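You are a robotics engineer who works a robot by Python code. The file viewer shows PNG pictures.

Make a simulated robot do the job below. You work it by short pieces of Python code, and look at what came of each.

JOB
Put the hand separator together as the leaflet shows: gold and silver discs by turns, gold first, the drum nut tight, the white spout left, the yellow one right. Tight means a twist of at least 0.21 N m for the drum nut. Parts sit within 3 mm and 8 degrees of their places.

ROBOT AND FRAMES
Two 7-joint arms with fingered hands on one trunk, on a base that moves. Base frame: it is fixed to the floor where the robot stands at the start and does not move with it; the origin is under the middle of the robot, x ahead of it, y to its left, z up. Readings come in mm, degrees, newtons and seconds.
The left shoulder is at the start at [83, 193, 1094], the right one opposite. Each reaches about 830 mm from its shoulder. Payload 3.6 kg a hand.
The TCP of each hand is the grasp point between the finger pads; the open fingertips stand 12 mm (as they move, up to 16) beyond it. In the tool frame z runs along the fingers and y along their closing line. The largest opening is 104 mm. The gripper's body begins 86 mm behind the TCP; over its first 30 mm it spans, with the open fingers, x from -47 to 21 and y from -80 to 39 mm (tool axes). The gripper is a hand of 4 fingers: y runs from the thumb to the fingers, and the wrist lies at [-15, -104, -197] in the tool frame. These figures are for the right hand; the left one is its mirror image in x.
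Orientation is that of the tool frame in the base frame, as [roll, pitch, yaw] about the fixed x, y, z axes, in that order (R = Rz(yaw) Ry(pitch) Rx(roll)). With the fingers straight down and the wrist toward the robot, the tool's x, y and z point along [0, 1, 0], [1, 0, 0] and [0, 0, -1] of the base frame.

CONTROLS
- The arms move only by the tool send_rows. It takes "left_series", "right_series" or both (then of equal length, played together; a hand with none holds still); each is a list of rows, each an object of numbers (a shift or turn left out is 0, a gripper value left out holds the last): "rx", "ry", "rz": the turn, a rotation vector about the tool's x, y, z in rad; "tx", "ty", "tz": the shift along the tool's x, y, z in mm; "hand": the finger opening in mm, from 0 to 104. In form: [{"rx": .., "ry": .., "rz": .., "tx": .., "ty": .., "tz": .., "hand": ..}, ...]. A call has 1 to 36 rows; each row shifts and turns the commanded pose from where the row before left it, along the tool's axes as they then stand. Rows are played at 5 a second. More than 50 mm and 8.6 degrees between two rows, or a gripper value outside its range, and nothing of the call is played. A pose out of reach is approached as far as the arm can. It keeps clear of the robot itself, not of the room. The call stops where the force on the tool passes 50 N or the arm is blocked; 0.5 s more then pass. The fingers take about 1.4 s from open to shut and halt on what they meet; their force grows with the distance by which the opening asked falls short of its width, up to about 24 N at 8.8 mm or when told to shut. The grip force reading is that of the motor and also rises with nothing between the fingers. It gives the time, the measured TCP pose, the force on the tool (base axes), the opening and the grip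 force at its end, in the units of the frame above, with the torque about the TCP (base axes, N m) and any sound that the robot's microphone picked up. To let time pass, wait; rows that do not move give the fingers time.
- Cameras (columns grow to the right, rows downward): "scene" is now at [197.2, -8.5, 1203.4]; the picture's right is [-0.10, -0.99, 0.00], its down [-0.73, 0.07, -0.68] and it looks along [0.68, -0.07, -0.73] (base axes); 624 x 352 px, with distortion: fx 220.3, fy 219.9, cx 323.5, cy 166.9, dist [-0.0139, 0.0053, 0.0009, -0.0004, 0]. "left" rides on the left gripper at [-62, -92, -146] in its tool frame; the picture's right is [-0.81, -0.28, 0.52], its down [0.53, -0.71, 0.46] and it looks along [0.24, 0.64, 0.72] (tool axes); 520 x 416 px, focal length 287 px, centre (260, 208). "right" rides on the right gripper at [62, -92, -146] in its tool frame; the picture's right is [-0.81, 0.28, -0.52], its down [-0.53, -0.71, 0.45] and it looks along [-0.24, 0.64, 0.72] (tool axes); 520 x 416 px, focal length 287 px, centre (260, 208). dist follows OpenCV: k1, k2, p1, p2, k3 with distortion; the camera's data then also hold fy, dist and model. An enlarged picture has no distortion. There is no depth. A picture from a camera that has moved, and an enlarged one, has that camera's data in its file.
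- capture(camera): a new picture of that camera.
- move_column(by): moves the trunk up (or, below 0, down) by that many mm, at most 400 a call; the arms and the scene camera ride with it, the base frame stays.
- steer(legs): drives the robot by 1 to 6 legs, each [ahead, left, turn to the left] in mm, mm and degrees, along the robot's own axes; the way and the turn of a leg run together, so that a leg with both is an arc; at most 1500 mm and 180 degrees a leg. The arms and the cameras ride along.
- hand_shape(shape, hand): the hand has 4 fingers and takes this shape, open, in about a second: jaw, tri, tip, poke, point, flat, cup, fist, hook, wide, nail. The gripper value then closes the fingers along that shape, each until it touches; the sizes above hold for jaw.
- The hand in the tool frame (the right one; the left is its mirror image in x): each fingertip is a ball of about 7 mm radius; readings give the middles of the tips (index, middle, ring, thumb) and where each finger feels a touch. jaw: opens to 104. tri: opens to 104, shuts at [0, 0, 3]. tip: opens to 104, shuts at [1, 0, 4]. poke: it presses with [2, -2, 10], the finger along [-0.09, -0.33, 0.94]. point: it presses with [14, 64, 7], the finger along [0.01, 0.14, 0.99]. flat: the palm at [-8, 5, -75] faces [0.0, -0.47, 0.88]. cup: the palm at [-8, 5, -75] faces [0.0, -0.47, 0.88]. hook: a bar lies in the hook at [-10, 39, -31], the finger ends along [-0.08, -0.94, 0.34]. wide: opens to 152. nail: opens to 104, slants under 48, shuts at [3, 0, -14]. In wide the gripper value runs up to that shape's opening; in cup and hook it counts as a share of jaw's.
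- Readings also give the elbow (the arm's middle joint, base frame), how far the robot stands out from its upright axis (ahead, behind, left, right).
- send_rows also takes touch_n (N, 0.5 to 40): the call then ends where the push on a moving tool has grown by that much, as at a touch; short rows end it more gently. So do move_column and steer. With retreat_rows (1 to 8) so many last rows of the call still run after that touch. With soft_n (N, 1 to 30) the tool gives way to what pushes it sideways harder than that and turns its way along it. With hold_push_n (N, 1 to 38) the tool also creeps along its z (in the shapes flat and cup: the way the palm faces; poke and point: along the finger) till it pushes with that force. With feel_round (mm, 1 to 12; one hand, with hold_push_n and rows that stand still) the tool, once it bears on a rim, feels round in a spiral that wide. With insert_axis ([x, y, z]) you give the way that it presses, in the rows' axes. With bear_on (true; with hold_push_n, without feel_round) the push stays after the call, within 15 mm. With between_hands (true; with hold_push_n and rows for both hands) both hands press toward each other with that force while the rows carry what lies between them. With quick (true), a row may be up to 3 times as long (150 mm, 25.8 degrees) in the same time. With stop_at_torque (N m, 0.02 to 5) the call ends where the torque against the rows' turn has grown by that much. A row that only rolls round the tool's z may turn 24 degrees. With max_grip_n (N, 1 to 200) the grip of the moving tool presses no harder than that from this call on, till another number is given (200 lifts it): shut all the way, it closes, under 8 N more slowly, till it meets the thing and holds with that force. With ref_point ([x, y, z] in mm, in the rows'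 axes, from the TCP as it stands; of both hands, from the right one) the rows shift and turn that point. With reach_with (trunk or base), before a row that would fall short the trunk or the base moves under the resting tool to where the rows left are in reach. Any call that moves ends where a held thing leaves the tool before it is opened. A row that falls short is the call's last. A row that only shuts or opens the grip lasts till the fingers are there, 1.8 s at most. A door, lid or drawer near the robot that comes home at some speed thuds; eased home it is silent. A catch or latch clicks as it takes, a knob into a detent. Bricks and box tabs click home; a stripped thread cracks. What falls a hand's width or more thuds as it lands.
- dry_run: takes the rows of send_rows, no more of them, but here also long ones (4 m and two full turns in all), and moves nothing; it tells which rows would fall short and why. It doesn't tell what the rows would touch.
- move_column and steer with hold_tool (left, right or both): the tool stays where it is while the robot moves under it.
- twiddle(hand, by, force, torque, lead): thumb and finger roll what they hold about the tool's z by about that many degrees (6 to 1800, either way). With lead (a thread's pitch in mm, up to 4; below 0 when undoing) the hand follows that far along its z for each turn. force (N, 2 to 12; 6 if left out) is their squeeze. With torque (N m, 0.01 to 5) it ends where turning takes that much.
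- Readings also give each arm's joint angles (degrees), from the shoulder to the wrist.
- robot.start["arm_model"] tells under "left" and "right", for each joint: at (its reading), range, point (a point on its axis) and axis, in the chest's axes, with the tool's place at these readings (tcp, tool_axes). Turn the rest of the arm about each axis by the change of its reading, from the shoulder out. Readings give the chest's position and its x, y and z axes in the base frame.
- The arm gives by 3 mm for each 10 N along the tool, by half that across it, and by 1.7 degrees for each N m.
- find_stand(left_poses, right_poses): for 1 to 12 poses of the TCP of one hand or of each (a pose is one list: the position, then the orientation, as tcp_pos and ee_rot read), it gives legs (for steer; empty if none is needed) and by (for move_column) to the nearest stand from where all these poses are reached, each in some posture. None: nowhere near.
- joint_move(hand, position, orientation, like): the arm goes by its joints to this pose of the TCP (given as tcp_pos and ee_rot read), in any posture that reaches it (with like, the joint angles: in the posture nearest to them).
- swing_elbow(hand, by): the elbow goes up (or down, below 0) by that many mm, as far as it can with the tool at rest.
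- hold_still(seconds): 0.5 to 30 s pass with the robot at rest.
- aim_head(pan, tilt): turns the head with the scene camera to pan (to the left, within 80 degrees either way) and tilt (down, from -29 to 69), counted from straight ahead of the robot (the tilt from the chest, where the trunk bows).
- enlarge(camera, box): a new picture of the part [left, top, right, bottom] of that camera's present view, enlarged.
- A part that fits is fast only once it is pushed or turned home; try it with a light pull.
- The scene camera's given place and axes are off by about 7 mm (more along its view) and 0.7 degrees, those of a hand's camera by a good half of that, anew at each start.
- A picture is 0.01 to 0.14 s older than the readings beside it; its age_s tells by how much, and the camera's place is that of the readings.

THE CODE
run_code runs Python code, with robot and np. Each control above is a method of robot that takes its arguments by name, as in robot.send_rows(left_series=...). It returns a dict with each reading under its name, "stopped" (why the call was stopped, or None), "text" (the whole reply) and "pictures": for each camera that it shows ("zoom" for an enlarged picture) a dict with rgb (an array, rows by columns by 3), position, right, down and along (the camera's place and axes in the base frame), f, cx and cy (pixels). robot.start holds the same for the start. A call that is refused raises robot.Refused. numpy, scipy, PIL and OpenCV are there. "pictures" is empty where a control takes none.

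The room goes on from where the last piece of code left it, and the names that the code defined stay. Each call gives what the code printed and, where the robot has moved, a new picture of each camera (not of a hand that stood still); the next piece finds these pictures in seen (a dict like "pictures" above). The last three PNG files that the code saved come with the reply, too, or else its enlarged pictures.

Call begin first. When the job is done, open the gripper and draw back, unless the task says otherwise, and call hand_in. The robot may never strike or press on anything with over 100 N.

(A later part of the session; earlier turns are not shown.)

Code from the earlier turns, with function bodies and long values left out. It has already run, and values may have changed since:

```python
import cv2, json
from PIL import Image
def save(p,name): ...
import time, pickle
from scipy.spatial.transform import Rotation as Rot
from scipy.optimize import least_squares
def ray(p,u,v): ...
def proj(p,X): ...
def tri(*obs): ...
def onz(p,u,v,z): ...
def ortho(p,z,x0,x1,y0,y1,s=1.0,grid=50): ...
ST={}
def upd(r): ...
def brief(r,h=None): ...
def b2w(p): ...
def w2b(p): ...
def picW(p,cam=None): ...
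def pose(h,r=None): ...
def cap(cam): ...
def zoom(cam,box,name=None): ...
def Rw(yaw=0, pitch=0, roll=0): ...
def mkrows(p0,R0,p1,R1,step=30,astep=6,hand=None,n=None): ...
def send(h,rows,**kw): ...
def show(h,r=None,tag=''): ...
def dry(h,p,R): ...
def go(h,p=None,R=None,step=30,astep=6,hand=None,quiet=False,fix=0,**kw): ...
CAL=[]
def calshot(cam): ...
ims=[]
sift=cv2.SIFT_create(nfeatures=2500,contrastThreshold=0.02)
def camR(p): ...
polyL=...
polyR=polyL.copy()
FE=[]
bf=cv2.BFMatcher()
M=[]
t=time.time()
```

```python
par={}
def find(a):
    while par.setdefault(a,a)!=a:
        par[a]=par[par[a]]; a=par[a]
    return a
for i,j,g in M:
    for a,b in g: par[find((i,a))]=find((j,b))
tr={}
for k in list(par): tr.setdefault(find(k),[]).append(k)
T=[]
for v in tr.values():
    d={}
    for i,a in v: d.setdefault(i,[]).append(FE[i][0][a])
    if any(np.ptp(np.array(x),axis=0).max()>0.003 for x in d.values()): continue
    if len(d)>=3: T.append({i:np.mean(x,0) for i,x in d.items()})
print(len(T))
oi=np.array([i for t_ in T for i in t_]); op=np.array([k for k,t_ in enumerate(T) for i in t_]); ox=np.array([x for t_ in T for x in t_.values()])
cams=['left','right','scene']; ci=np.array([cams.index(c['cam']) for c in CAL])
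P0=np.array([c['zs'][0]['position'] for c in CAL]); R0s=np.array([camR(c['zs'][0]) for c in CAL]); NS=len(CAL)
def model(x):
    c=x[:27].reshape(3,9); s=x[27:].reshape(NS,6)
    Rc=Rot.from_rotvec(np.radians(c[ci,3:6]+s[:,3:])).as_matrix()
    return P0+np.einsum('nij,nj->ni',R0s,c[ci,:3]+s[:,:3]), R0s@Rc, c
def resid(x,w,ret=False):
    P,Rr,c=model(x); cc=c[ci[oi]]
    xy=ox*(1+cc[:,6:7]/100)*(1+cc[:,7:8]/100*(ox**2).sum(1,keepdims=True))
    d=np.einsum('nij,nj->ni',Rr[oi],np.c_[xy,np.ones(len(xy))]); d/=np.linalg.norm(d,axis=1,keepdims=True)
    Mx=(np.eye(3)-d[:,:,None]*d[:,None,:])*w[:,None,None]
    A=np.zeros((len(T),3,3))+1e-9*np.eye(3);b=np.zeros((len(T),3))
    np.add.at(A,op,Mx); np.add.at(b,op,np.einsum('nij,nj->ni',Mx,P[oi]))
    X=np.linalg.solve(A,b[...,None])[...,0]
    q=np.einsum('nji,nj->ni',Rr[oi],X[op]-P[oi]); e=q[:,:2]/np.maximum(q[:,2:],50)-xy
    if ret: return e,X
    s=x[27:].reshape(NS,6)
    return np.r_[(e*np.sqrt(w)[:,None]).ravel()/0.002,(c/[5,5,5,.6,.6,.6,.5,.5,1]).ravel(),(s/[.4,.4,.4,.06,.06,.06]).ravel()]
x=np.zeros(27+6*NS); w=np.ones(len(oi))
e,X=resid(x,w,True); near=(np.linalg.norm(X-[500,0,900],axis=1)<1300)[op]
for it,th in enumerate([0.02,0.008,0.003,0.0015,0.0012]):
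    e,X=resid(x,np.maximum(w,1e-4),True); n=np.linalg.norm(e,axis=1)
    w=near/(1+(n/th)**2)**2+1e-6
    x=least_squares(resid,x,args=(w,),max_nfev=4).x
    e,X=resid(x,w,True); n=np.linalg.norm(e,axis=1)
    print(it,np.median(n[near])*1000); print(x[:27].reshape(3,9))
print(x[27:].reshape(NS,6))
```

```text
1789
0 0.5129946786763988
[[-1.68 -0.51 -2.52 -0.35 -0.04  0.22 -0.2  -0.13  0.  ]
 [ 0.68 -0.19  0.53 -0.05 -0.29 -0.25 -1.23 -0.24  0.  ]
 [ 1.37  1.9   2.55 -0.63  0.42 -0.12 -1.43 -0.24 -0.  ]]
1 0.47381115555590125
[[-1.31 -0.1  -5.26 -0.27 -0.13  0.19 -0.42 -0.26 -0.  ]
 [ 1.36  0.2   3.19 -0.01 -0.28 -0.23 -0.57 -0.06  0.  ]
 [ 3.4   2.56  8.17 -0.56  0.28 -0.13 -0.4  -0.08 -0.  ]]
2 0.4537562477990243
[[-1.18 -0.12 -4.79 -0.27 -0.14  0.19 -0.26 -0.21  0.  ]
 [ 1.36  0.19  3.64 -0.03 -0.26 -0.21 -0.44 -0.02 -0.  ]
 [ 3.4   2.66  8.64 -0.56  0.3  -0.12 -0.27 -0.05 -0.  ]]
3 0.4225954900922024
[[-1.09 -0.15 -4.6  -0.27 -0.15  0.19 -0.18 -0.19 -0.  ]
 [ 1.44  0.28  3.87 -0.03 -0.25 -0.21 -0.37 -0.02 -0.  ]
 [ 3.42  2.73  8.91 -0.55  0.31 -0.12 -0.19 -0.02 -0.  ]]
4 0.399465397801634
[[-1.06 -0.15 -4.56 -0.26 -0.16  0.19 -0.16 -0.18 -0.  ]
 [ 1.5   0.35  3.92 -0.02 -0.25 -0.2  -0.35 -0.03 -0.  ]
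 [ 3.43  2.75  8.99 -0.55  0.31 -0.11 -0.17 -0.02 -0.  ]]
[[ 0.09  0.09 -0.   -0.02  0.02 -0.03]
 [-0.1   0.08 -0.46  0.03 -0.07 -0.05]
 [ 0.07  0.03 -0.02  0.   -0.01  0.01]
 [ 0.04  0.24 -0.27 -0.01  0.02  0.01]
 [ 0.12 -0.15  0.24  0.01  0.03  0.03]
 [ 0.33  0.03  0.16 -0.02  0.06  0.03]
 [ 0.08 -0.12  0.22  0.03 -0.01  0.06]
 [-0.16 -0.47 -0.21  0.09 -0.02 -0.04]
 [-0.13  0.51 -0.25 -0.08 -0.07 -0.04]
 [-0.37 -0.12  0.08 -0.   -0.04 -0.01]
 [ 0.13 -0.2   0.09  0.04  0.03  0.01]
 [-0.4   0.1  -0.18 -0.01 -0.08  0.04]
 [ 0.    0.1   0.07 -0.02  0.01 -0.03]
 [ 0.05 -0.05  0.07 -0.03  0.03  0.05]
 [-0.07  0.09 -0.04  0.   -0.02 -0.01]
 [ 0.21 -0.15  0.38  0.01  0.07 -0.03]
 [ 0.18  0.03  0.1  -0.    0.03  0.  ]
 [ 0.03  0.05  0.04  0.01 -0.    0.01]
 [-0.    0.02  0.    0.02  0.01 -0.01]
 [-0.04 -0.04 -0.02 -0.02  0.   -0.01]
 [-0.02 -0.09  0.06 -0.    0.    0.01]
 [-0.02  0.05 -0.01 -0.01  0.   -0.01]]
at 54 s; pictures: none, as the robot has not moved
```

```python
CC={c:x[:27].reshape(3,9)[i].copy() for i,c in enumerate(cams)}
def corr(q):
    if q.get('ok'): return q
    q=dict(q); c=CC[q['cam']]; R=camR(q)
    q['position']=q['position']+R@c[:3]; R=R@Rot.from_rotvec(np.radians(c[3:6])).as_matrix()
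    q['right'],q['down'],q['along']=R[:,0],R[:,1],R[:,2]
    s=1+c[6]/100+c[7]/100*0.25
    q['f']=q['f']/s
    if 'fy' in q: q['fy']=q['fy']/s
    q['ok']=True
    return q
for c in CAL:
    c['full']=corr(c['full']); c['zs']=[corr(z) for z in c['zs']]
CUR={}
def cap(cam):
    r=robot.capture(camera=cam); p=corr(picW(r['pictures'][cam],cam)); CUR[cam]=p; return p
def zoom(cam,box,name=None):
    r=robot.enlarge(camera=cam,box=[int(round(b)) for b in box]); p=corr(picW(r['pictures']['zoom'],cam))
    if name: save(p,name)
    return p
def look(cam,X,half=50,name=None,fresh=True):
    p=cap(cam) if fresh or cam not in CUR else CUR[cam]
    H,Wd=p['rgb'].shape[:2]; u,v=proj(p,X)[0]
    dep=(np.array(X)-p['position'])@p['along']
    hh=max(half*p['f']/dep,H/12); hh=min(hh,H/2); hw=hh*Wd/H
    u=np.clip(u,hw,Wd-hw); v=np.clip(v,hh,H-hh)
    return zoom(cam,[u-hw,v-hh,u+hw,v+hh],name)
def circ(c,r,n=90,ax=None):
    t=np.linspace(0,2*np.pi,n,endpoint=False)
    P=np.stack([r*np.cos(t),r*np.sin(t),0*t],1)
    if ax is not None: P=P@ax.T
    return P+np.array(c,float)
def draw(p,circs=(),pts=(),s=1.5,grid=0):
    im=cv2.resize(p['rgb'],None,fx=s,fy=s,interpolation=cv2.INTER_CUBIC)
    for c,r in circs:
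        for u,v in proj(p,circ(c,r,48)):
            if abs(u)<5000 and abs(v)<5000: cv2.circle(im,(int((u+.5)*s*8-4),int((v+.5)*s*8-4)),8,(0,255,0),-1,cv2.LINE_AA,3)
    for X in pts:
        u,v=proj(p,X)[0]; cv2.drawMarker(im,(int((u+.5)*s),int((v+.5)*s)),(255,0,255),0,12,1)
    return im
def sv(ims,name='a.png',cols=2):
    if isinstance(ims,np.ndarray): ims=[ims]
    ims=[i['rgb'] if isinstance(i,dict) else i for i in ims]
    H=max(i.shape[0] for i in ims);Wd=max(i.shape[1] for i in ims); cols=min(cols,len(ims)); rows=(len(ims)+cols-1)//cols
    o=np.zeros((H*rows,Wd*cols,3),np.uint8)
    for k,i in enumerate(ims): o[k//cols*H:k//cols*H+i.shape[0],k%cols*Wd:k%cols*Wd+i.shape[1]]=i
    Image.fromarray(o).save(name)
a1=look('scene',[660,215,840],60,'a.png'); a2=look('left',[660,215,840],60,'b.png')
```

```text
at 54 s; pictures: a.png, b.png
```

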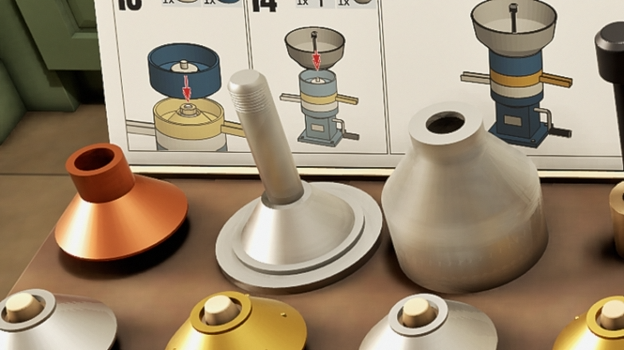

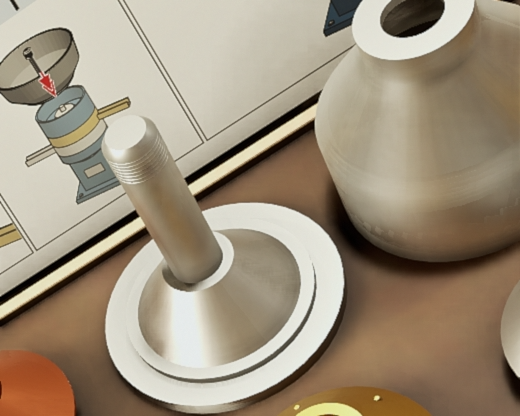

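```python
from scipy.ndimage import map_coordinates, gaussian_filter
def edges(p,c,r,w,n=72,arc=None):
    if '_g' not in p: p['_g']=gaussian_filter(p['rgb'].astype(np.float32),(0.7,0.7,0))
    g=p['_g']; P=circ(c,r,n); uv=proj(p,P); tg=np.roll(uv,-1,0)-np.roll(uv,1,0); nr=np.stack([tg[:,1],-tg[:,0]],1); nr/=np.linalg.norm(nr,axis=1,keepdims=True)
    s=np.arange(-w-1,w+1.01,0.25); Q=uv[:,None]+s[None,:,None]*nr[:,None]
    V=np.stack([map_coordinates(g[...,k],[Q[...,1],Q[...,0]],order=1,mode='nearest') for k in range(3)],-1)
    G=np.linalg.norm(V[:,4:]-V[:,:-4],axis=2); s=s[2:-2]
    G2=G*np.exp(-0.5*(s/w)**2); k=G2.argmax(1); st=G[np.arange(n),k]
    H,Wd=g.shape[:2]; ok=(uv[:,0]>3)&(uv[:,0]<Wd-4)&(uv[:,1]>3)&(uv[:,1]<H-4)&(st>5)
    if arc is not None:
        v=p['position'][:2]-np.array(c)[:2]; v/=np.linalg.norm(v); cs=(P[:,:2]-np.array(c)[:2])@v/r
        ok&=(cs>arc[0])&(cs<arc[1])
    return uv+s[k][:,None]*nr,nr,ok,np.minimum(st/25,1)
def fitc(pics,c,r,free='xyzr',ws=(6,4,2.5,1.5),arc=None,verbose=True):
    v=np.r_[np.array(c,float),r]; idx=['xyzr'.index(k) for k in free]
    for w in ws:
        E=[edges(p,v[:3],v[3],w,arc=arc) for p in pics]
        def f(y):
            u=v.copy();u[idx]=y
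            return np.concatenate([(((proj(p,circ(u[:3],u[3],72))-e[0])*e[1]).sum(1)*e[3])[e[2]] for p,e in zip(pics,E)])
        o=least_squares(f,v[idx],loss='cauchy',f_scale=max(0.4,w/5)); v[idx]=o.x
    if verbose: print('c',v[:3],'r %.2f'%v[3],'med %.2f'%np.median(np.abs(o.fun)),len(o.fun))
    return v[:3].copy(),v[3]
def ptsfit(obs,c0,r0,free='xyzr'):
    # obs: list of (pic,[uv...])
    v=np.r_[np.array(c0,float),r0]; idx=['xyzr'.index(k) for k in free]
    def f(y):
        u=v.copy();u[idx]=y
        return [np.linalg.norm(onz(p,*q,u[2])[:2]-u[:2])-u[3] for p,qs in obs for q in qs]
    o=least_squares(f,v[idx]); v[idx]=o.x; print('pts',v,np.abs(o.fun).max().round(2)); return v[:3].copy(),v[3]
top,_=tri((a1,246,78),(a2,128,132)); print(top,_)
c,r=ptsfit([(a1,[(216,250),(381,215),(290,284),(318,182)]),(a2,[(106,325),(343,280),(250,203),(210,405)])],[660,215,810],40)
c1=fitc([a1,a2],c,r)
c,r=ptsfit([(a1,[(231,243),(364,220),(290,267)]),(a2,[(124,320),(314,275),(208,378)])],[660,215,810],35)
c2=fitc([a1,a2],c,r)
c,r=ptsfit([(a1,[(261,200),(309,190),(285,210)]),(a2,[(162,272),(233,250),(190,291)])],[660,215,830],13)
c3=fitc([a1,a2],c,r,ws=(3,2,1.5))
c,r=ptsfit([(a1,[(410,125),(481,116),(445,102),(440,145)]),(a2,[(352,25),(475,8),(400,60)])],[660,150,870],17)
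h1=fitc([a1,a2],c,r,ws=(3,2,1.5)); h2=fitc([a1,a2],h1[0],10,ws=(4,2,1.5))
cs=[c1,c2,c3,h1,h2,(top,7),(top-[0,0,4],9.5)]
sv([draw(a1,cs),draw(a2,cs)])
```

```text
[672.35 235.54 884.06] [0.04 0.04]
pts [672.35 236.23 796.9   37.26] 0.78
c [672.75 236.36 796.2 ] r 37.77 med 0.12 134
pts [672.97 236.12 800.51  30.15] 0.82
c [672.66 236.36 798.98] r 29.63 med 0.14 88
pts [672.25 236.45 819.35  10.78] 0.46
c [672.74 236.25 819.69] r 11.12 med 0.17 107
pts [671.2  154.71 861.25  15.85] 0.58
c [671.04 154.97 861.84] r 15.95 med 0.07 98
c [671.21 154.92 861.78] r 8.43 med 0.16 117
at 54 s; pictures: a.png
```

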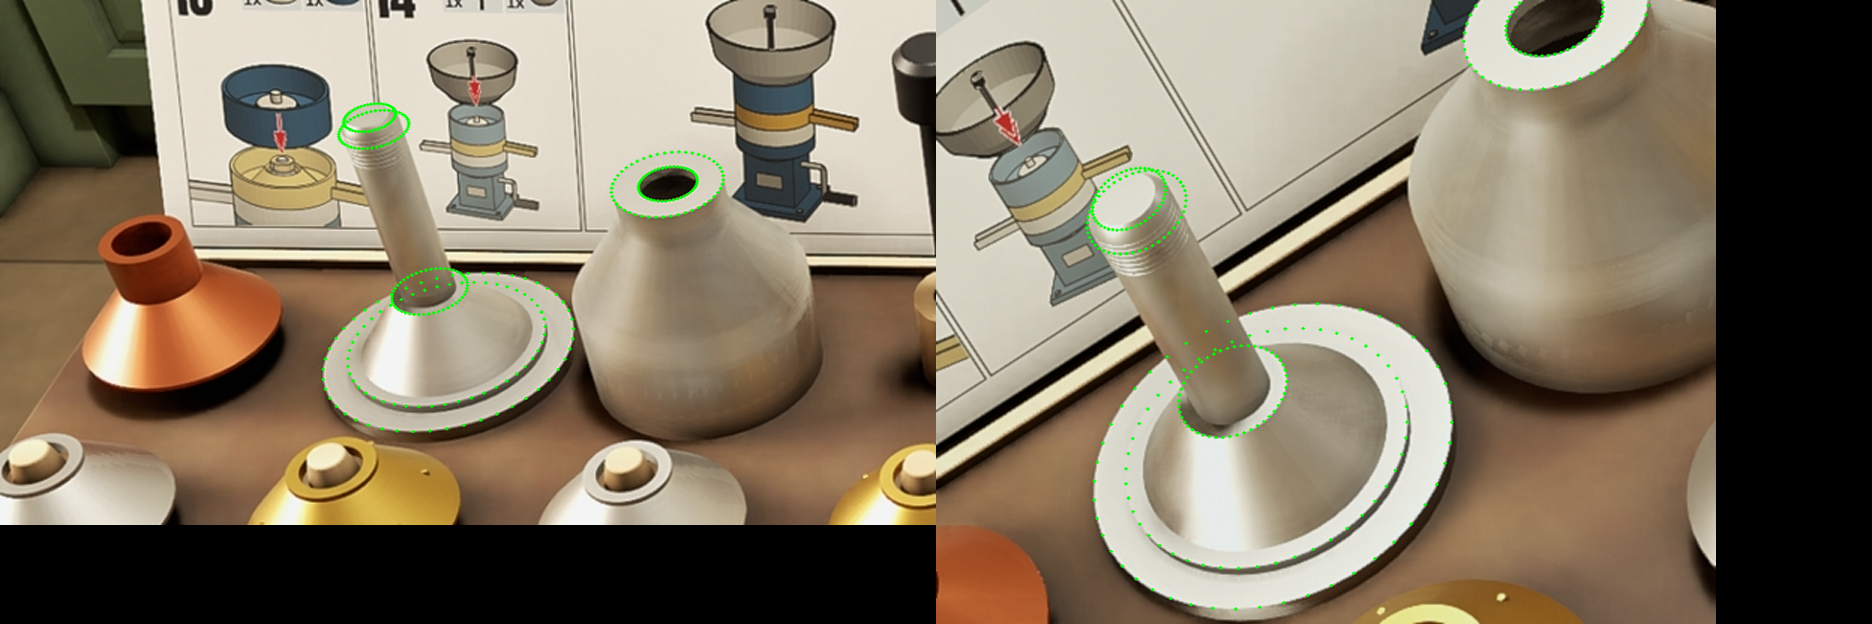

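```python
PT=dict(base=(672.7,236.3),hood=(671.1,154.95))
b1=look('scene',[510,285,810],60); b2=look('left',[510,285,810],60)
d1=look('scene',[435,285,800],60); d2=look('left',[435,285,800],60)
sv([b1,b2],'a.png'); sv([d1,d2],'b.png')
```

```text
at 54 s; pictures: a.png, b.png
```

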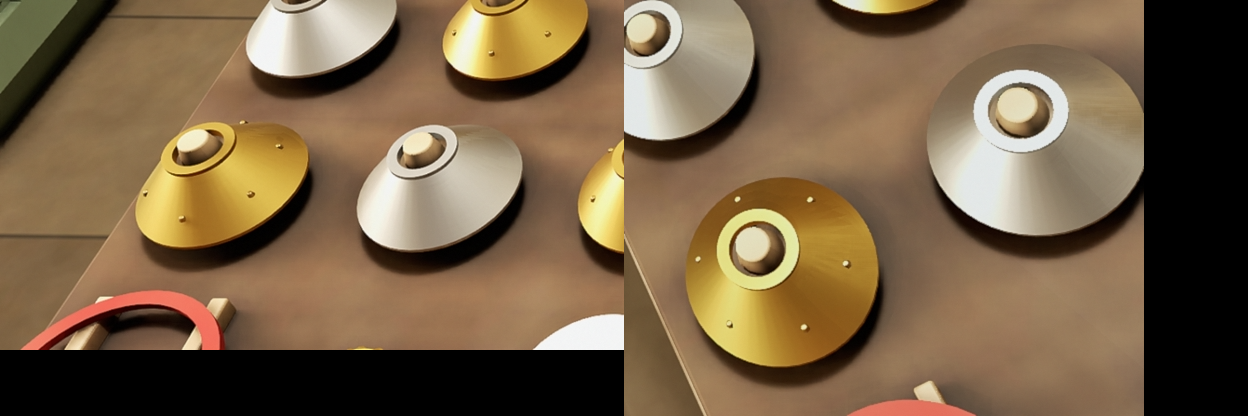

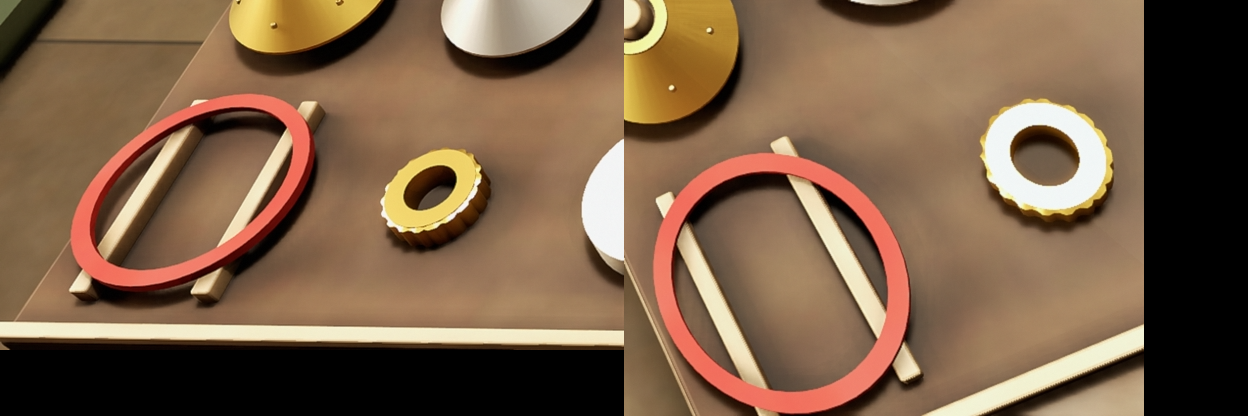

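```python
def sh(q): return [(u-624,v) for u,v in q]
print('disc top'); c,r=ptsfit([(b1,[(161,158),(235,138),(200,175),(205,122)]),(b2,sh([(717,248),(799,248),(758,208),(758,290)]))],[510,320,820],12)
e1=fitc([b1,b2],c,r,ws=(3,2,1.5)); e2=fitc([b1,b2],e1[0],8.6,ws=(3,2,1.5))
print('rim'); c,r=ptsfit([(b1,[(136,210),(309,160),(190,247),(270,218)]),(b2,sh([(686,272),(878,272),(782,177),(782,366)]))],[510,320,800],29)
e3=fitc([b1,b2],c,r,ws=(3,2,1.5))
print('silver'); c,r=ptsfit([(b1,[(388,158),(457,143),(420,178),(430,124)]),(b2,sh([(974,110),(1068,110),(1021,69),(1021,152)]))],[510,240,820],12)
e4=fitc([b1,b2],c,r,ws=(3,2,1.5)); e5=fitc([b1,b2],e4[0],8.6,ws=(3,2,1.5)); e6=fitc([b1,b2],e4[0]+e3[0]-e1[0],e3[1],ws=(3,2,1.5))
print('peg',tri((b1,196,138),(b2,755-624,245)))
sv([draw(q,[e1,e2,e3,e4,e5,e6]) for q in(b1,b2)],'a.png')
print('ring'); c,r=ptsfit([(d1,[(71,238),(314,140),(250,94),(130,287)]),(d2,sh([(654,270),(910,295),(770,153),(790,413)]))],[430,320,800],35)
f1=fitc([d1,d2],c,r,ws=(3,2,1.5)); f2=fitc([d1,d2],f1[0],f1[1]-5,ws=(3,2,1.5))
print('nut'); c,r=ptsfit([(d1,[(404,196),(457,176),(440,166),(420,210)]),(d2,sh([(1010,155),(1080,155),(1045,125),(1045,186)]))],[430,250,800],8)
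f3=fitc([d1,d2],c,r,ws=(3,2,1.5)); f4=fitc([d1,d2],f3[0],14,ws=(3,2,1.5))
print('stick',tri((d1,203,288),(d2,911-624,372)),tri((d1,312,104),(d2,780-624,141)))
sv([draw(q,[f1,f2,f3,f4,(f3[0]-[0,0,2],16),(f3[0]-[0,0,12],16)]) for q in(d1,d2)],'b.png')
g1=look('scene',[540,-90,915],80); g2=look('right',[540,-90,915],80)
sv([g1,g2],'c.png')
```

```text
disc top
pts [511.71 320.77 823.04  12.38] 1.09
c [511.61 320.62 824.09] r 11.99 med 0.20 143
c [511.6  320.65 824.14] r 8.33 med 0.24 144
rim
pts [511.86 320.59 802.84  28.87] 0.35
c [511.57 320.65 803.81] r 28.84 med 0.03 139
silver
pts [510.44 239.02 823.29  12.14] 0.63
c [510.2  239.2  823.99] r 12.02 med 0.06 142
c [510.2  239.19 824.02] r 8.29 med 0.21 144
c [510.19 239.23 803.64] r 28.85 med 0.19 130
peg (array([511.56, 319.79, 828.41]), array([0.69, 0.69]))
ring
pts [430.38 321.98 801.33  35.87] 0.46
c [430.22 322.2  802.41] r 35.63 med 0.03 141
c [430.2  322.22 802.38] r 30.22 med 0.05 144
nut
pts [428.76 240.52 802.01   8.34] 0.26
c [428.76 240.67 802.49] r 8.32 med 0.02 144
c [428.81 240.68 802.22] r 14.52 med 0.23 143
stick (array([395.55, 302.14, 798.11]), array([0.26, 0.26])) (array([465.13, 301.47, 796.5 ]), array([0.01, 0.01]))
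at 54 s; pictures: a.png, b.png, c.png
```

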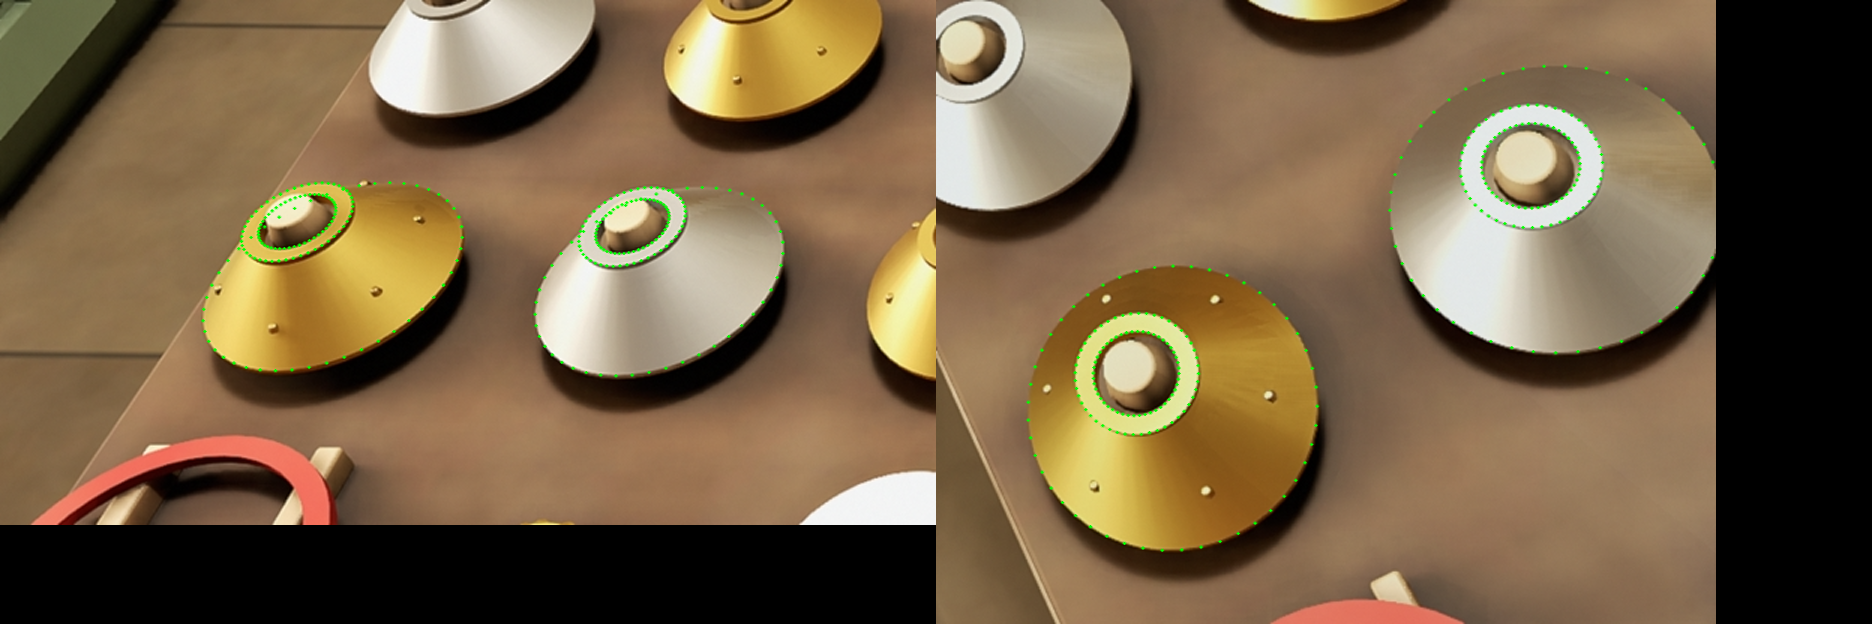

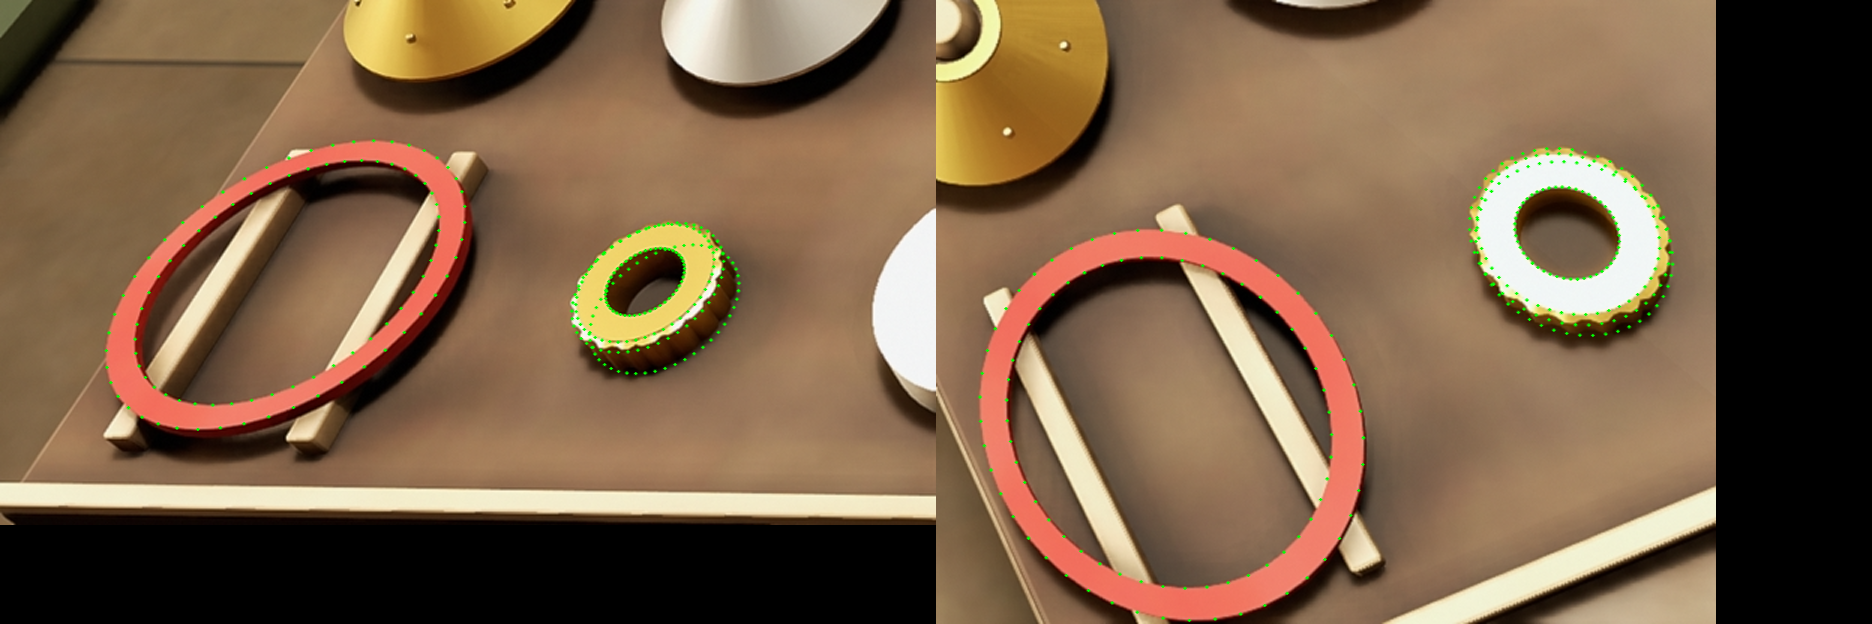

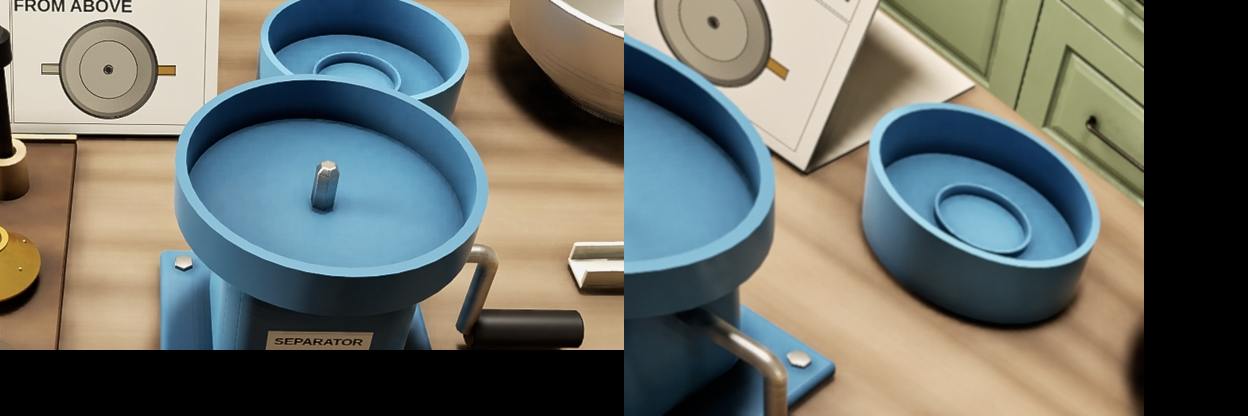

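```python
PT.update(ring=(430.2,322.2),nut=(428.8,240.7))
go('right',[460,-240,1030],Rw(0))
upd(robot.hold_still(seconds=0.5))
g1=look('scene',[540,-90,915],80); g2=look('right',[540,-90,915],85)
sv([g1,g2],'a.png')
g3=look('scene',[540,-90,920],20); g4=look('right',[540,-90,920],20)
sv([g3,g4],'b.png')
```

```text
right p[ 458.83 -238.69 1030.  ] ypr[ 0.2  0.1 -0.1] F[0.1 0.5 0. ] T[ 0.    0.01 -0.02] gap 103.7 gf 0.0 {"right joints allow a turn about the tool's z of": [310.0, -40.0]}
at 57 s; pictures: scene, right, a.png, b.png
```

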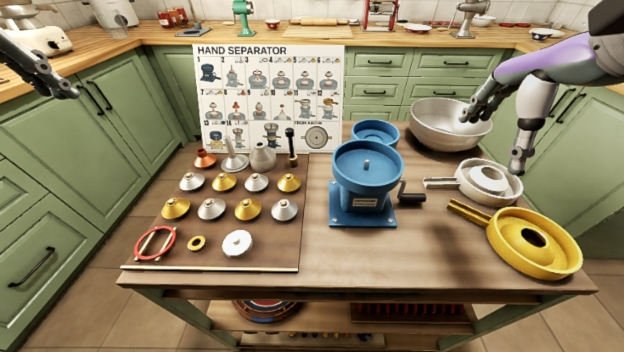

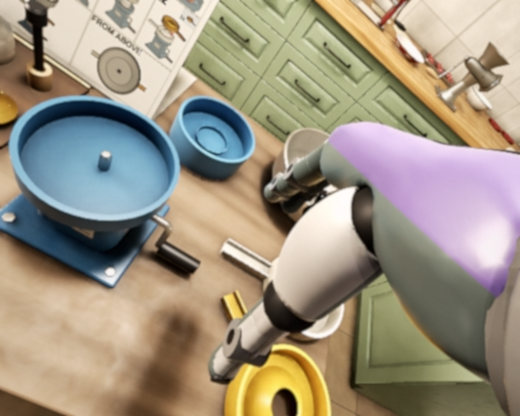

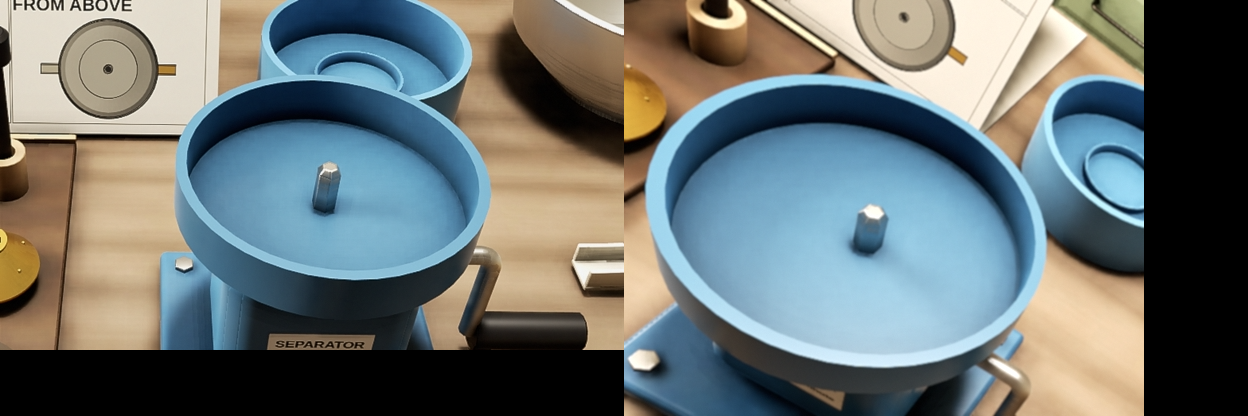

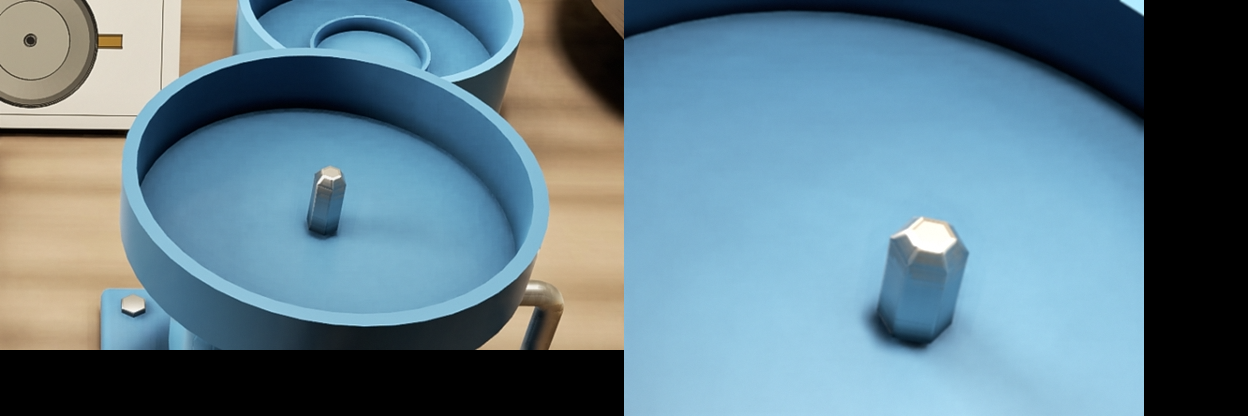

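```python
c,r=ptsfit([(g1,[(176,160),(490,185),(320,76),(345,278)]),(g2,sh([(646,190),(1046,235),(820,75),(880,365)]))],[540,-90,920],72)
k1=fitc([g1,g2,g3],c,r,ws=(3,2,1.5)); k2=fitc([g1,g2,g3],k1[0],k1[1]-5,ws=(3,2,1.5))
k3=fitc([g1,g2,g3],k1[0]-[0,0,24],k2[1],free='z',arc=(-1.1,-0.3),ws=(10,6,3,2))
st,_=tri((g3,330,172),(g4,932-624,236)); print(st,_)
for q in [(892,237),(920,217),(956,223),(969,253),(941,272),(903,266)]:
    v=onz(g4,q[0]-624,q[1],st[2]-3)-st; print(v,np.hypot(*v[:2]),np.degrees(np.arctan2(v[1],v[0])))
sv([draw(q,[k1,k2,k3],[st,[st[0],st[1],k3[0][2]]]) for q in(g1,g2)],'a.png')
g5=look('scene',[500,-90,800],75,'b.png')
```

```text
pts [541.11 -97.7  920.79  70.35] 0.58
c [540.96 -97.48 921.19] r 70.63 med 0.24 210
c [540.92 -97.46 921.21] r 65.54 med 0.25 216
c [540.96 -97.48 896.39] r 65.54 med 0.23 87
[541.29 -97.52 919.34] [0.59 0.59]
[-2.82  4.59 -3.  ] 5.38623697834465 121.5936238184989
[ 3.35  3.96 -3.  ] 5.186478025526887 49.69804698386437
[ 6.14 -0.5  -3.  ] 6.163099550845183 -4.611821292315601
[ 2.46 -5.24 -3.  ] 5.7833318845247295 -64.877291629271
[-3.58 -4.35 -3.  ] 5.636166389502094 -129.41705839253856
[-6.42  0.26 -3.  ] 6.422643350510291 177.70663101946562
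at 57 s; pictures: a.png, b.png
```

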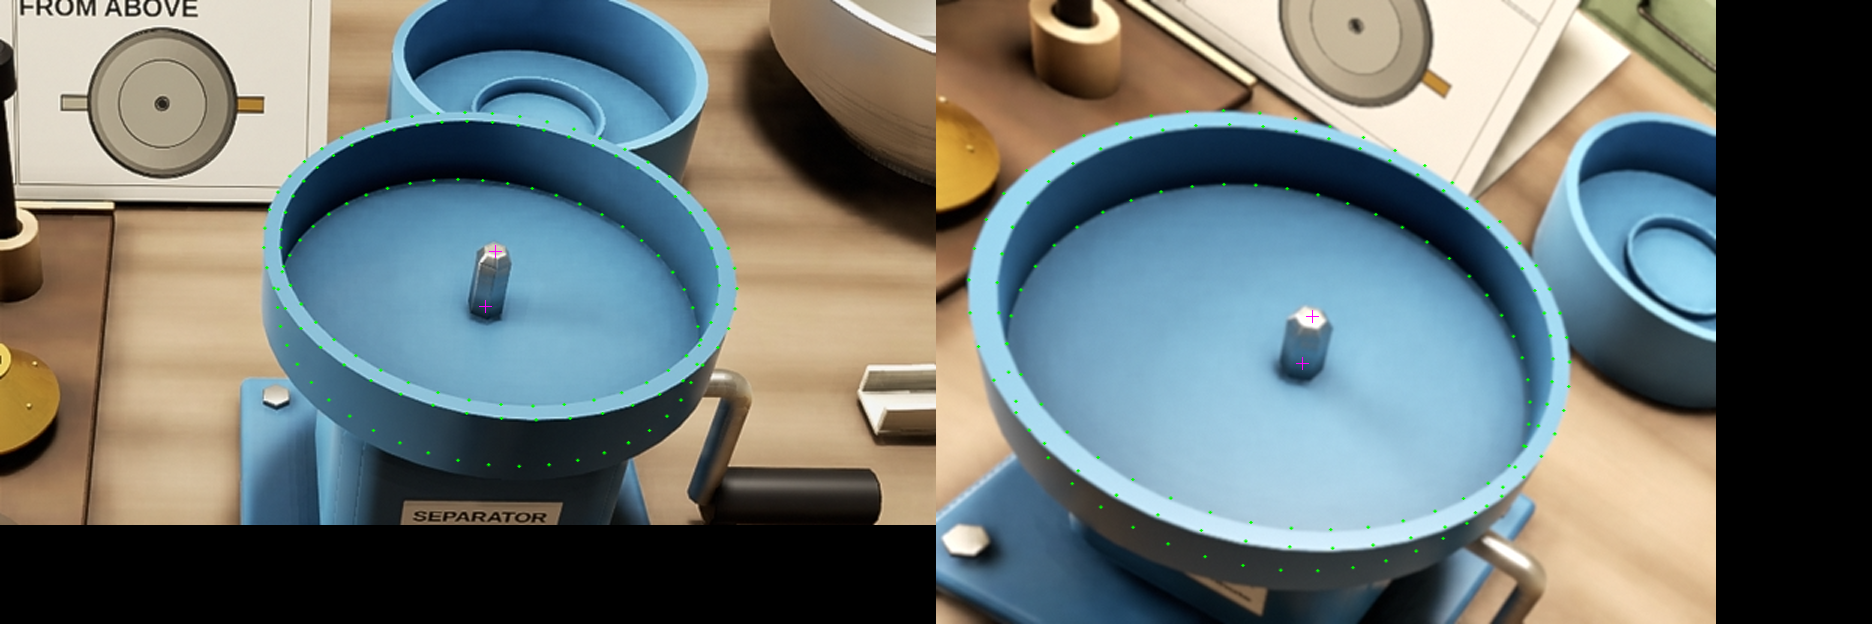

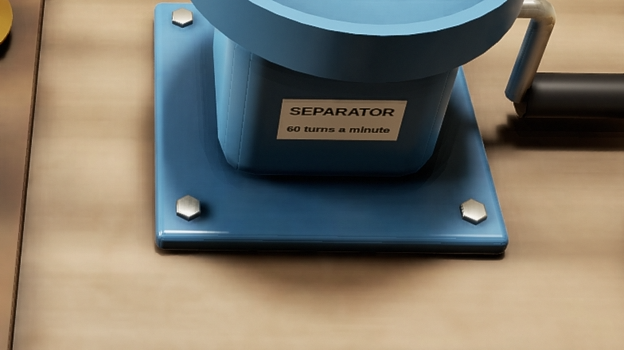

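```python
b_1,b_2=onz(g5,189,206,798),onz(g5,473,210,798); print(b_1,b_2,np.degrees(np.arctan2(*(b_1-b_2)[[1,0]]))-90)
AX=np.array([541.0,-97.5])
def grip(h,o,n=1,**kw):
    r=send(h,[dict(hand=float(o))]+[dict(tx=0.0)]*(n-1),**kw); return r
go('left',[470,200,1000],Rw(0))
TIPS={}
for shp in['tri','tip','jaw']:
    r=upd(robot.hand_shape(shape=shp,hand='left'))
    for o in[104,85,72,58,45,32,16,5]:
        r=grip('left',o,2); TIPS[shp,o]=np.array(r['left_fingertips']); print(shp,o,r['left_finger_gap'],r['left_gripper_force'],r['left_fingertips'])
r=upd(robot.hand_shape(shape='tri',hand='left')); r=grip('left',58,2)
print(r['text'])
sv([look('scene',[470,200,1050],100),look('right',[470,200,1050],100)])
```

```text
[485.2  -35.97 798.  ] [ 483.12 -156.23  798.  ] -0.9943231966603321
 left p[471.03 200.84 996.  ] ypr[-0.2 -0.2  0.3] F[-0.2 -0.8  0.6] T[ 0.   -0.02 -0.01] gap 103.7 gf 0.1 {"left joints allow a turn about the tool's z of": [220.0, -130.0]}
tri 104 102.0 0.0 [[-7.2, 58.1, 3.5], [9.3, 58.5, 3.9], [25.0, -7.5, -55.2], [0.6, -59.1, 1.8]]
tri 85 83.8 0.0 [[-8.9, 48.8, 3.9], [8.8, 49.0, 4.0], [25.4, -6.7, -56.2], [-0.3, -49.6, 2.4]]
tri 72 70.8 0.0 [[-9.1, 43.6, 4.3], [9.8, 43.0, 4.2], [25.0, -7.4, -55.4], [-0.3, -43.3, 2.5]]
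tri 58 57.0 0.1 [[-9.2, 36.2, 4.8], [9.2, 36.1, 4.3], [25.7, -7.4, -56.3], [0.1, -36.1, 3.3]]
tri 45 44.8 0.1 [[-7.7, 29.2, 4.1], [8.6, 29.8, 3.9], [25.7, -7.4, -56.3], [-0.1, -30.0, 3.3]]
tri 32 31.6 0.0 [[-9.6, 22.7, 3.3], [8.6, 23.5, 4.5], [25.4, -7.3, -55.2], [0.3, -24.0, 3.3]]
tri 16 12.9 0.0 [[-8.4, 13.9, 3.9], [8.9, 14.4, 3.9], [25.4, -7.1, -56.0], [-0.3, -13.2, 3.2]]
tri 5 5.3 0.1 [[-8.4, 8.0, 2.7], [9.1, 8.0, 3.0], [25.4, -7.1, -56.0], [-0.3, -6.6, 2.6]]
tip 104 100.0 0.0 [[-0.9, 55.2, 3.7], [9.0, -5.4, -46.4], [25.4, -7.1, -56.0], [-0.3, -59.8, 2.4]]
tip 85 85.7 0.1 [[0.0, 47.0, 4.8], [8.8, -3.4, -47.1], [25.4, -7.1, -56.0], [-0.2, -47.3, 4.6]]
tip 72 74.5 0.0 [[0.2, 42.5, 3.8], [9.1, -3.9, -47.1], [25.3, -7.1, -55.3], [0.4, -44.5, 3.0]]
tip 58 58.3 0.1 [[-0.3, 35.6, 3.5], [9.1, -3.9, -47.1], [25.3, -7.1, -55.3], [-0.1, -36.5, 3.3]]
tip 45 45.8 0.1 [[0.0, 29.0, 4.4], [9.1, -3.9, -47.1], [25.3, -7.1, -55.3], [0.0, -30.7, 3.0]]
tip 32 31.4 0.1 [[-0.7, 23.1, 3.8], [9.1, -3.9, -47.1], [25.3, -7.1, -55.3], [0.5, -24.0, 3.5]]
tip 16 14.3 0.1 [[-0.6, 14.1, 4.4], [9.1, -3.9, -47.1], [25.3, -7.1, -55.3], [0.0, -15.7, 2.4]]
tip 5 6.5 0.1 [[-1.0, 8.2, 4.0], [9.1, -3.9, -47.1], [25.5, -6.7, -56.3], [-0.5, -10.5, 2.0]]
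jaw 104 98.6 0.1 [[-5.9, 58.3, 2.9], [10.8, 58.5, 3.6], [27.1, 59.3, 1.8], [-1.0, -60.1, 2.1]]
jaw 85 89.3 0.1 [[-6.2, 47.7, 5.6], [11.0, 49.8, 4.0], [26.5, 50.2, 0.2], [-0.1, -50.6, 2.6]]
jaw 72 72.6 0.1 [[-5.3, 42.9, 4.1], [11.5, 42.8, 4.0], [27.1, 44.0, -0.1], [-0.1, -44.8, 3.4]]
jaw 58 57.7 0.1 [[-6.0, 36.1, 4.4], [11.7, 36.7, 4.0], [26.6, 36.2, 0.5], [-0.2, -36.7, 2.8]]
jaw 45 44.1 0.0 [[-6.3, 29.4, 4.2], [11.2, 28.5, 3.8], [27.0, 30.5, 0.4], [-0.5, -29.8, 3.7]]
jaw 32 30.8 0.0 [[-6.0, 22.6, 4.2], [11.0, 22.7, 3.8], [26.9, 24.4, -1.1], [0.2, -23.2, 3.1]]
jaw 16 16.1 0.0 [[-6.2, 14.4, 3.3], [11.6, 14.6, 4.5], [26.9, 15.3, 0.6], [0.3, -13.3, 3.0]]
jaw 5 3.8 0.0 [[-6.6, 10.7, 3.9], [11.6, 9.5, 4.9], [27.3, 11.6, 0.4], [-0.4, -9.9, 2.4]]
clock: 94.7
left_tcp_pos: [565.8, 100.4, 996.2]
left_ee_rot: [-179.8, -0.3, 106.7]
left_contact_force: [-0.5, 0.3, 0.1]
left_mean force: [-0.16, -0.03, 0.03]
left_ft_torque: [0.02, -0.01, -0.02]
left_finger_gap: 58.2
left_gripper_force: 0.0
left_shape: tri
left_fingertips: [[-8.7, 35.7, 4.8], [9.4, 37.2, 2.6], [25.1, -6.7, -54.6], [-0.7, -37.2, 3.2]]
left_joint angles: [140.5, 66.5, -87.5, 131.5, 74.1, -83.9, 65.2]
left_elbow: [259.6, 282.5, 1139.0]
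right_tcp_pos: [682.1, -323.7, 1030.2]
right_ee_rot: [179.9, 0.1, 107.1]
right_contact_force: [1.1, 0.0, 0.2]
right_mean force: [0.01, -0.04, 0.16]
right_ft_torque: [-0.01, 0.01, 0.02]
right_finger_gap: 103.7
right_gripper_force: 0.1
right_shape: jaw
right_fingertips: [[5.7, 57.9, 2.8], [-10.3, 59.1, 3.8], [-27.9, 58.9, 0.1], [0.6, -59.1, 1.9]]
right_joint angles: [131.0, 70.9, -69.1, 130.4, -101.3, 90.6, -122.5]
right_elbow: [514.6, -628.4, 1119.5]
left joints allow a turn about the tool's z of: [220.0, -130.0]
trunk travel left (down, up): [-325.0, 211.0]
robot x, y, heading: [173.9, -228.8, 16.9]
stands out: [537.0, 279.0, 530.0, 547.0]
chest position: [240.3, -211.9, 1104.5]
chest axes: [[0.8025, 0.243, -0.5449], [-0.2898, 0.9571, 0.0], [0.5215, 0.1579, 0.8385]]
head pan, tilt: [0.0, 42.0]
at 95 s; pictures: scene, left, a.png
```

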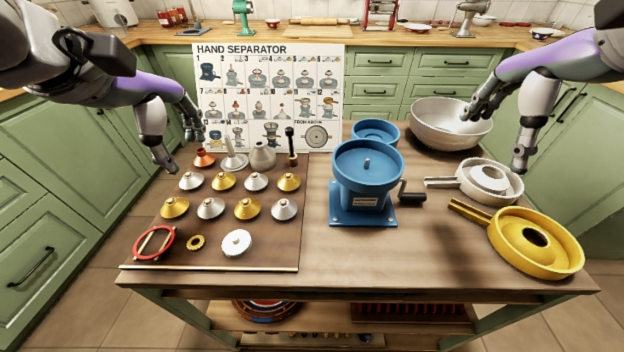

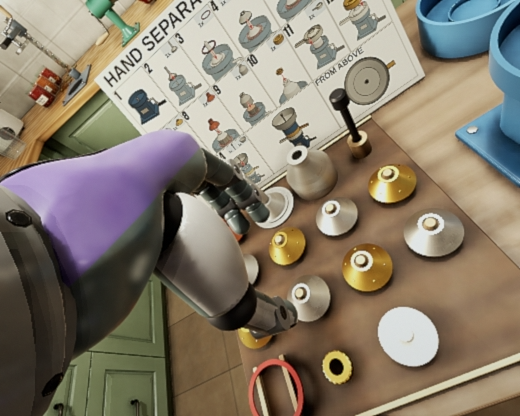

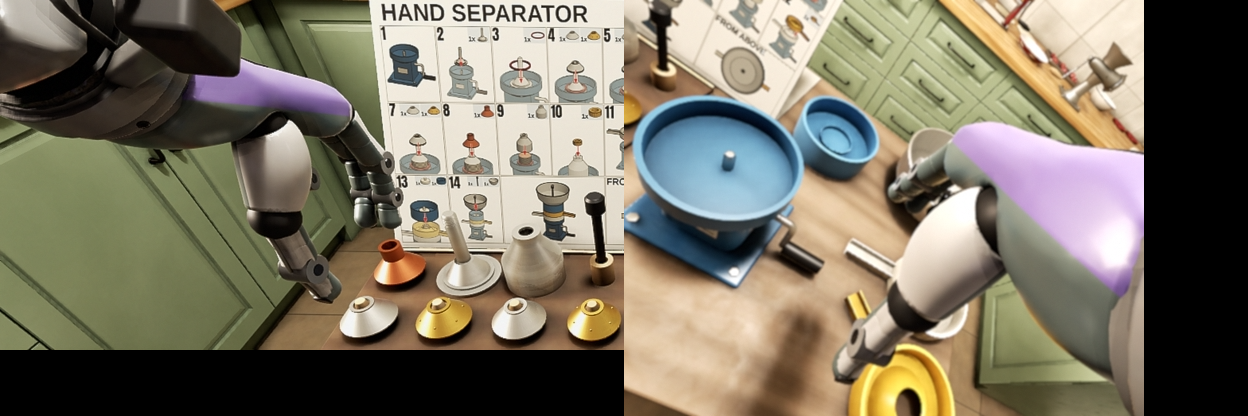

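```python
e,XX=resid(x,w,True)
m=(XX[:,0]>700)&(XX[:,0]<850)&(XX[:,1]>-20)&(XX[:,1]<380)&(XX[:,2]>820)&(XX[:,2]<1100)
Q=XX[m]; o=least_squares(lambda a:a[0]+a[1]*(Q[:,1]-200)+a[2]*(Q[:,2]-800)-Q[:,0],[730,0,0.2],loss='cauchy'); print(m.sum(),o.x,Q[:,2].max())
grip('left',42)
go('left',[671.3,236.3,940],Rw(0),fix=1)
go('left',[671.3,236.3,895],Rw(0),step=12,fix=2,touch_n=6)
sv([look('scene',[672,236,880],70),look('left',[672,236,880],50)])
```

```text
865 [741.82   0.02   0.58] 1034.091547592604
 left p[670.66 236.66 939.2 ] ypr[ 0.4  0.  -0. ] F[-0.8  0.  -1.4] T[-0.03  0.01  0.02] gap 42.2 gf 0.0 {"left joints allow a turn about the tool's z of": [70.0, -100.0]}
 left p[671.88 236.18 894.3 ] ypr[ 0.3  0.3 -0.3] F[-0.  -0.1 -0.3] T[ 0.01  0.01 -0.04] gap 42.2 gf 0.0 {"left joints allow a turn about the tool's z of": [80.0, -100.0]}
at 102 s; pictures: scene, left, a.png
```

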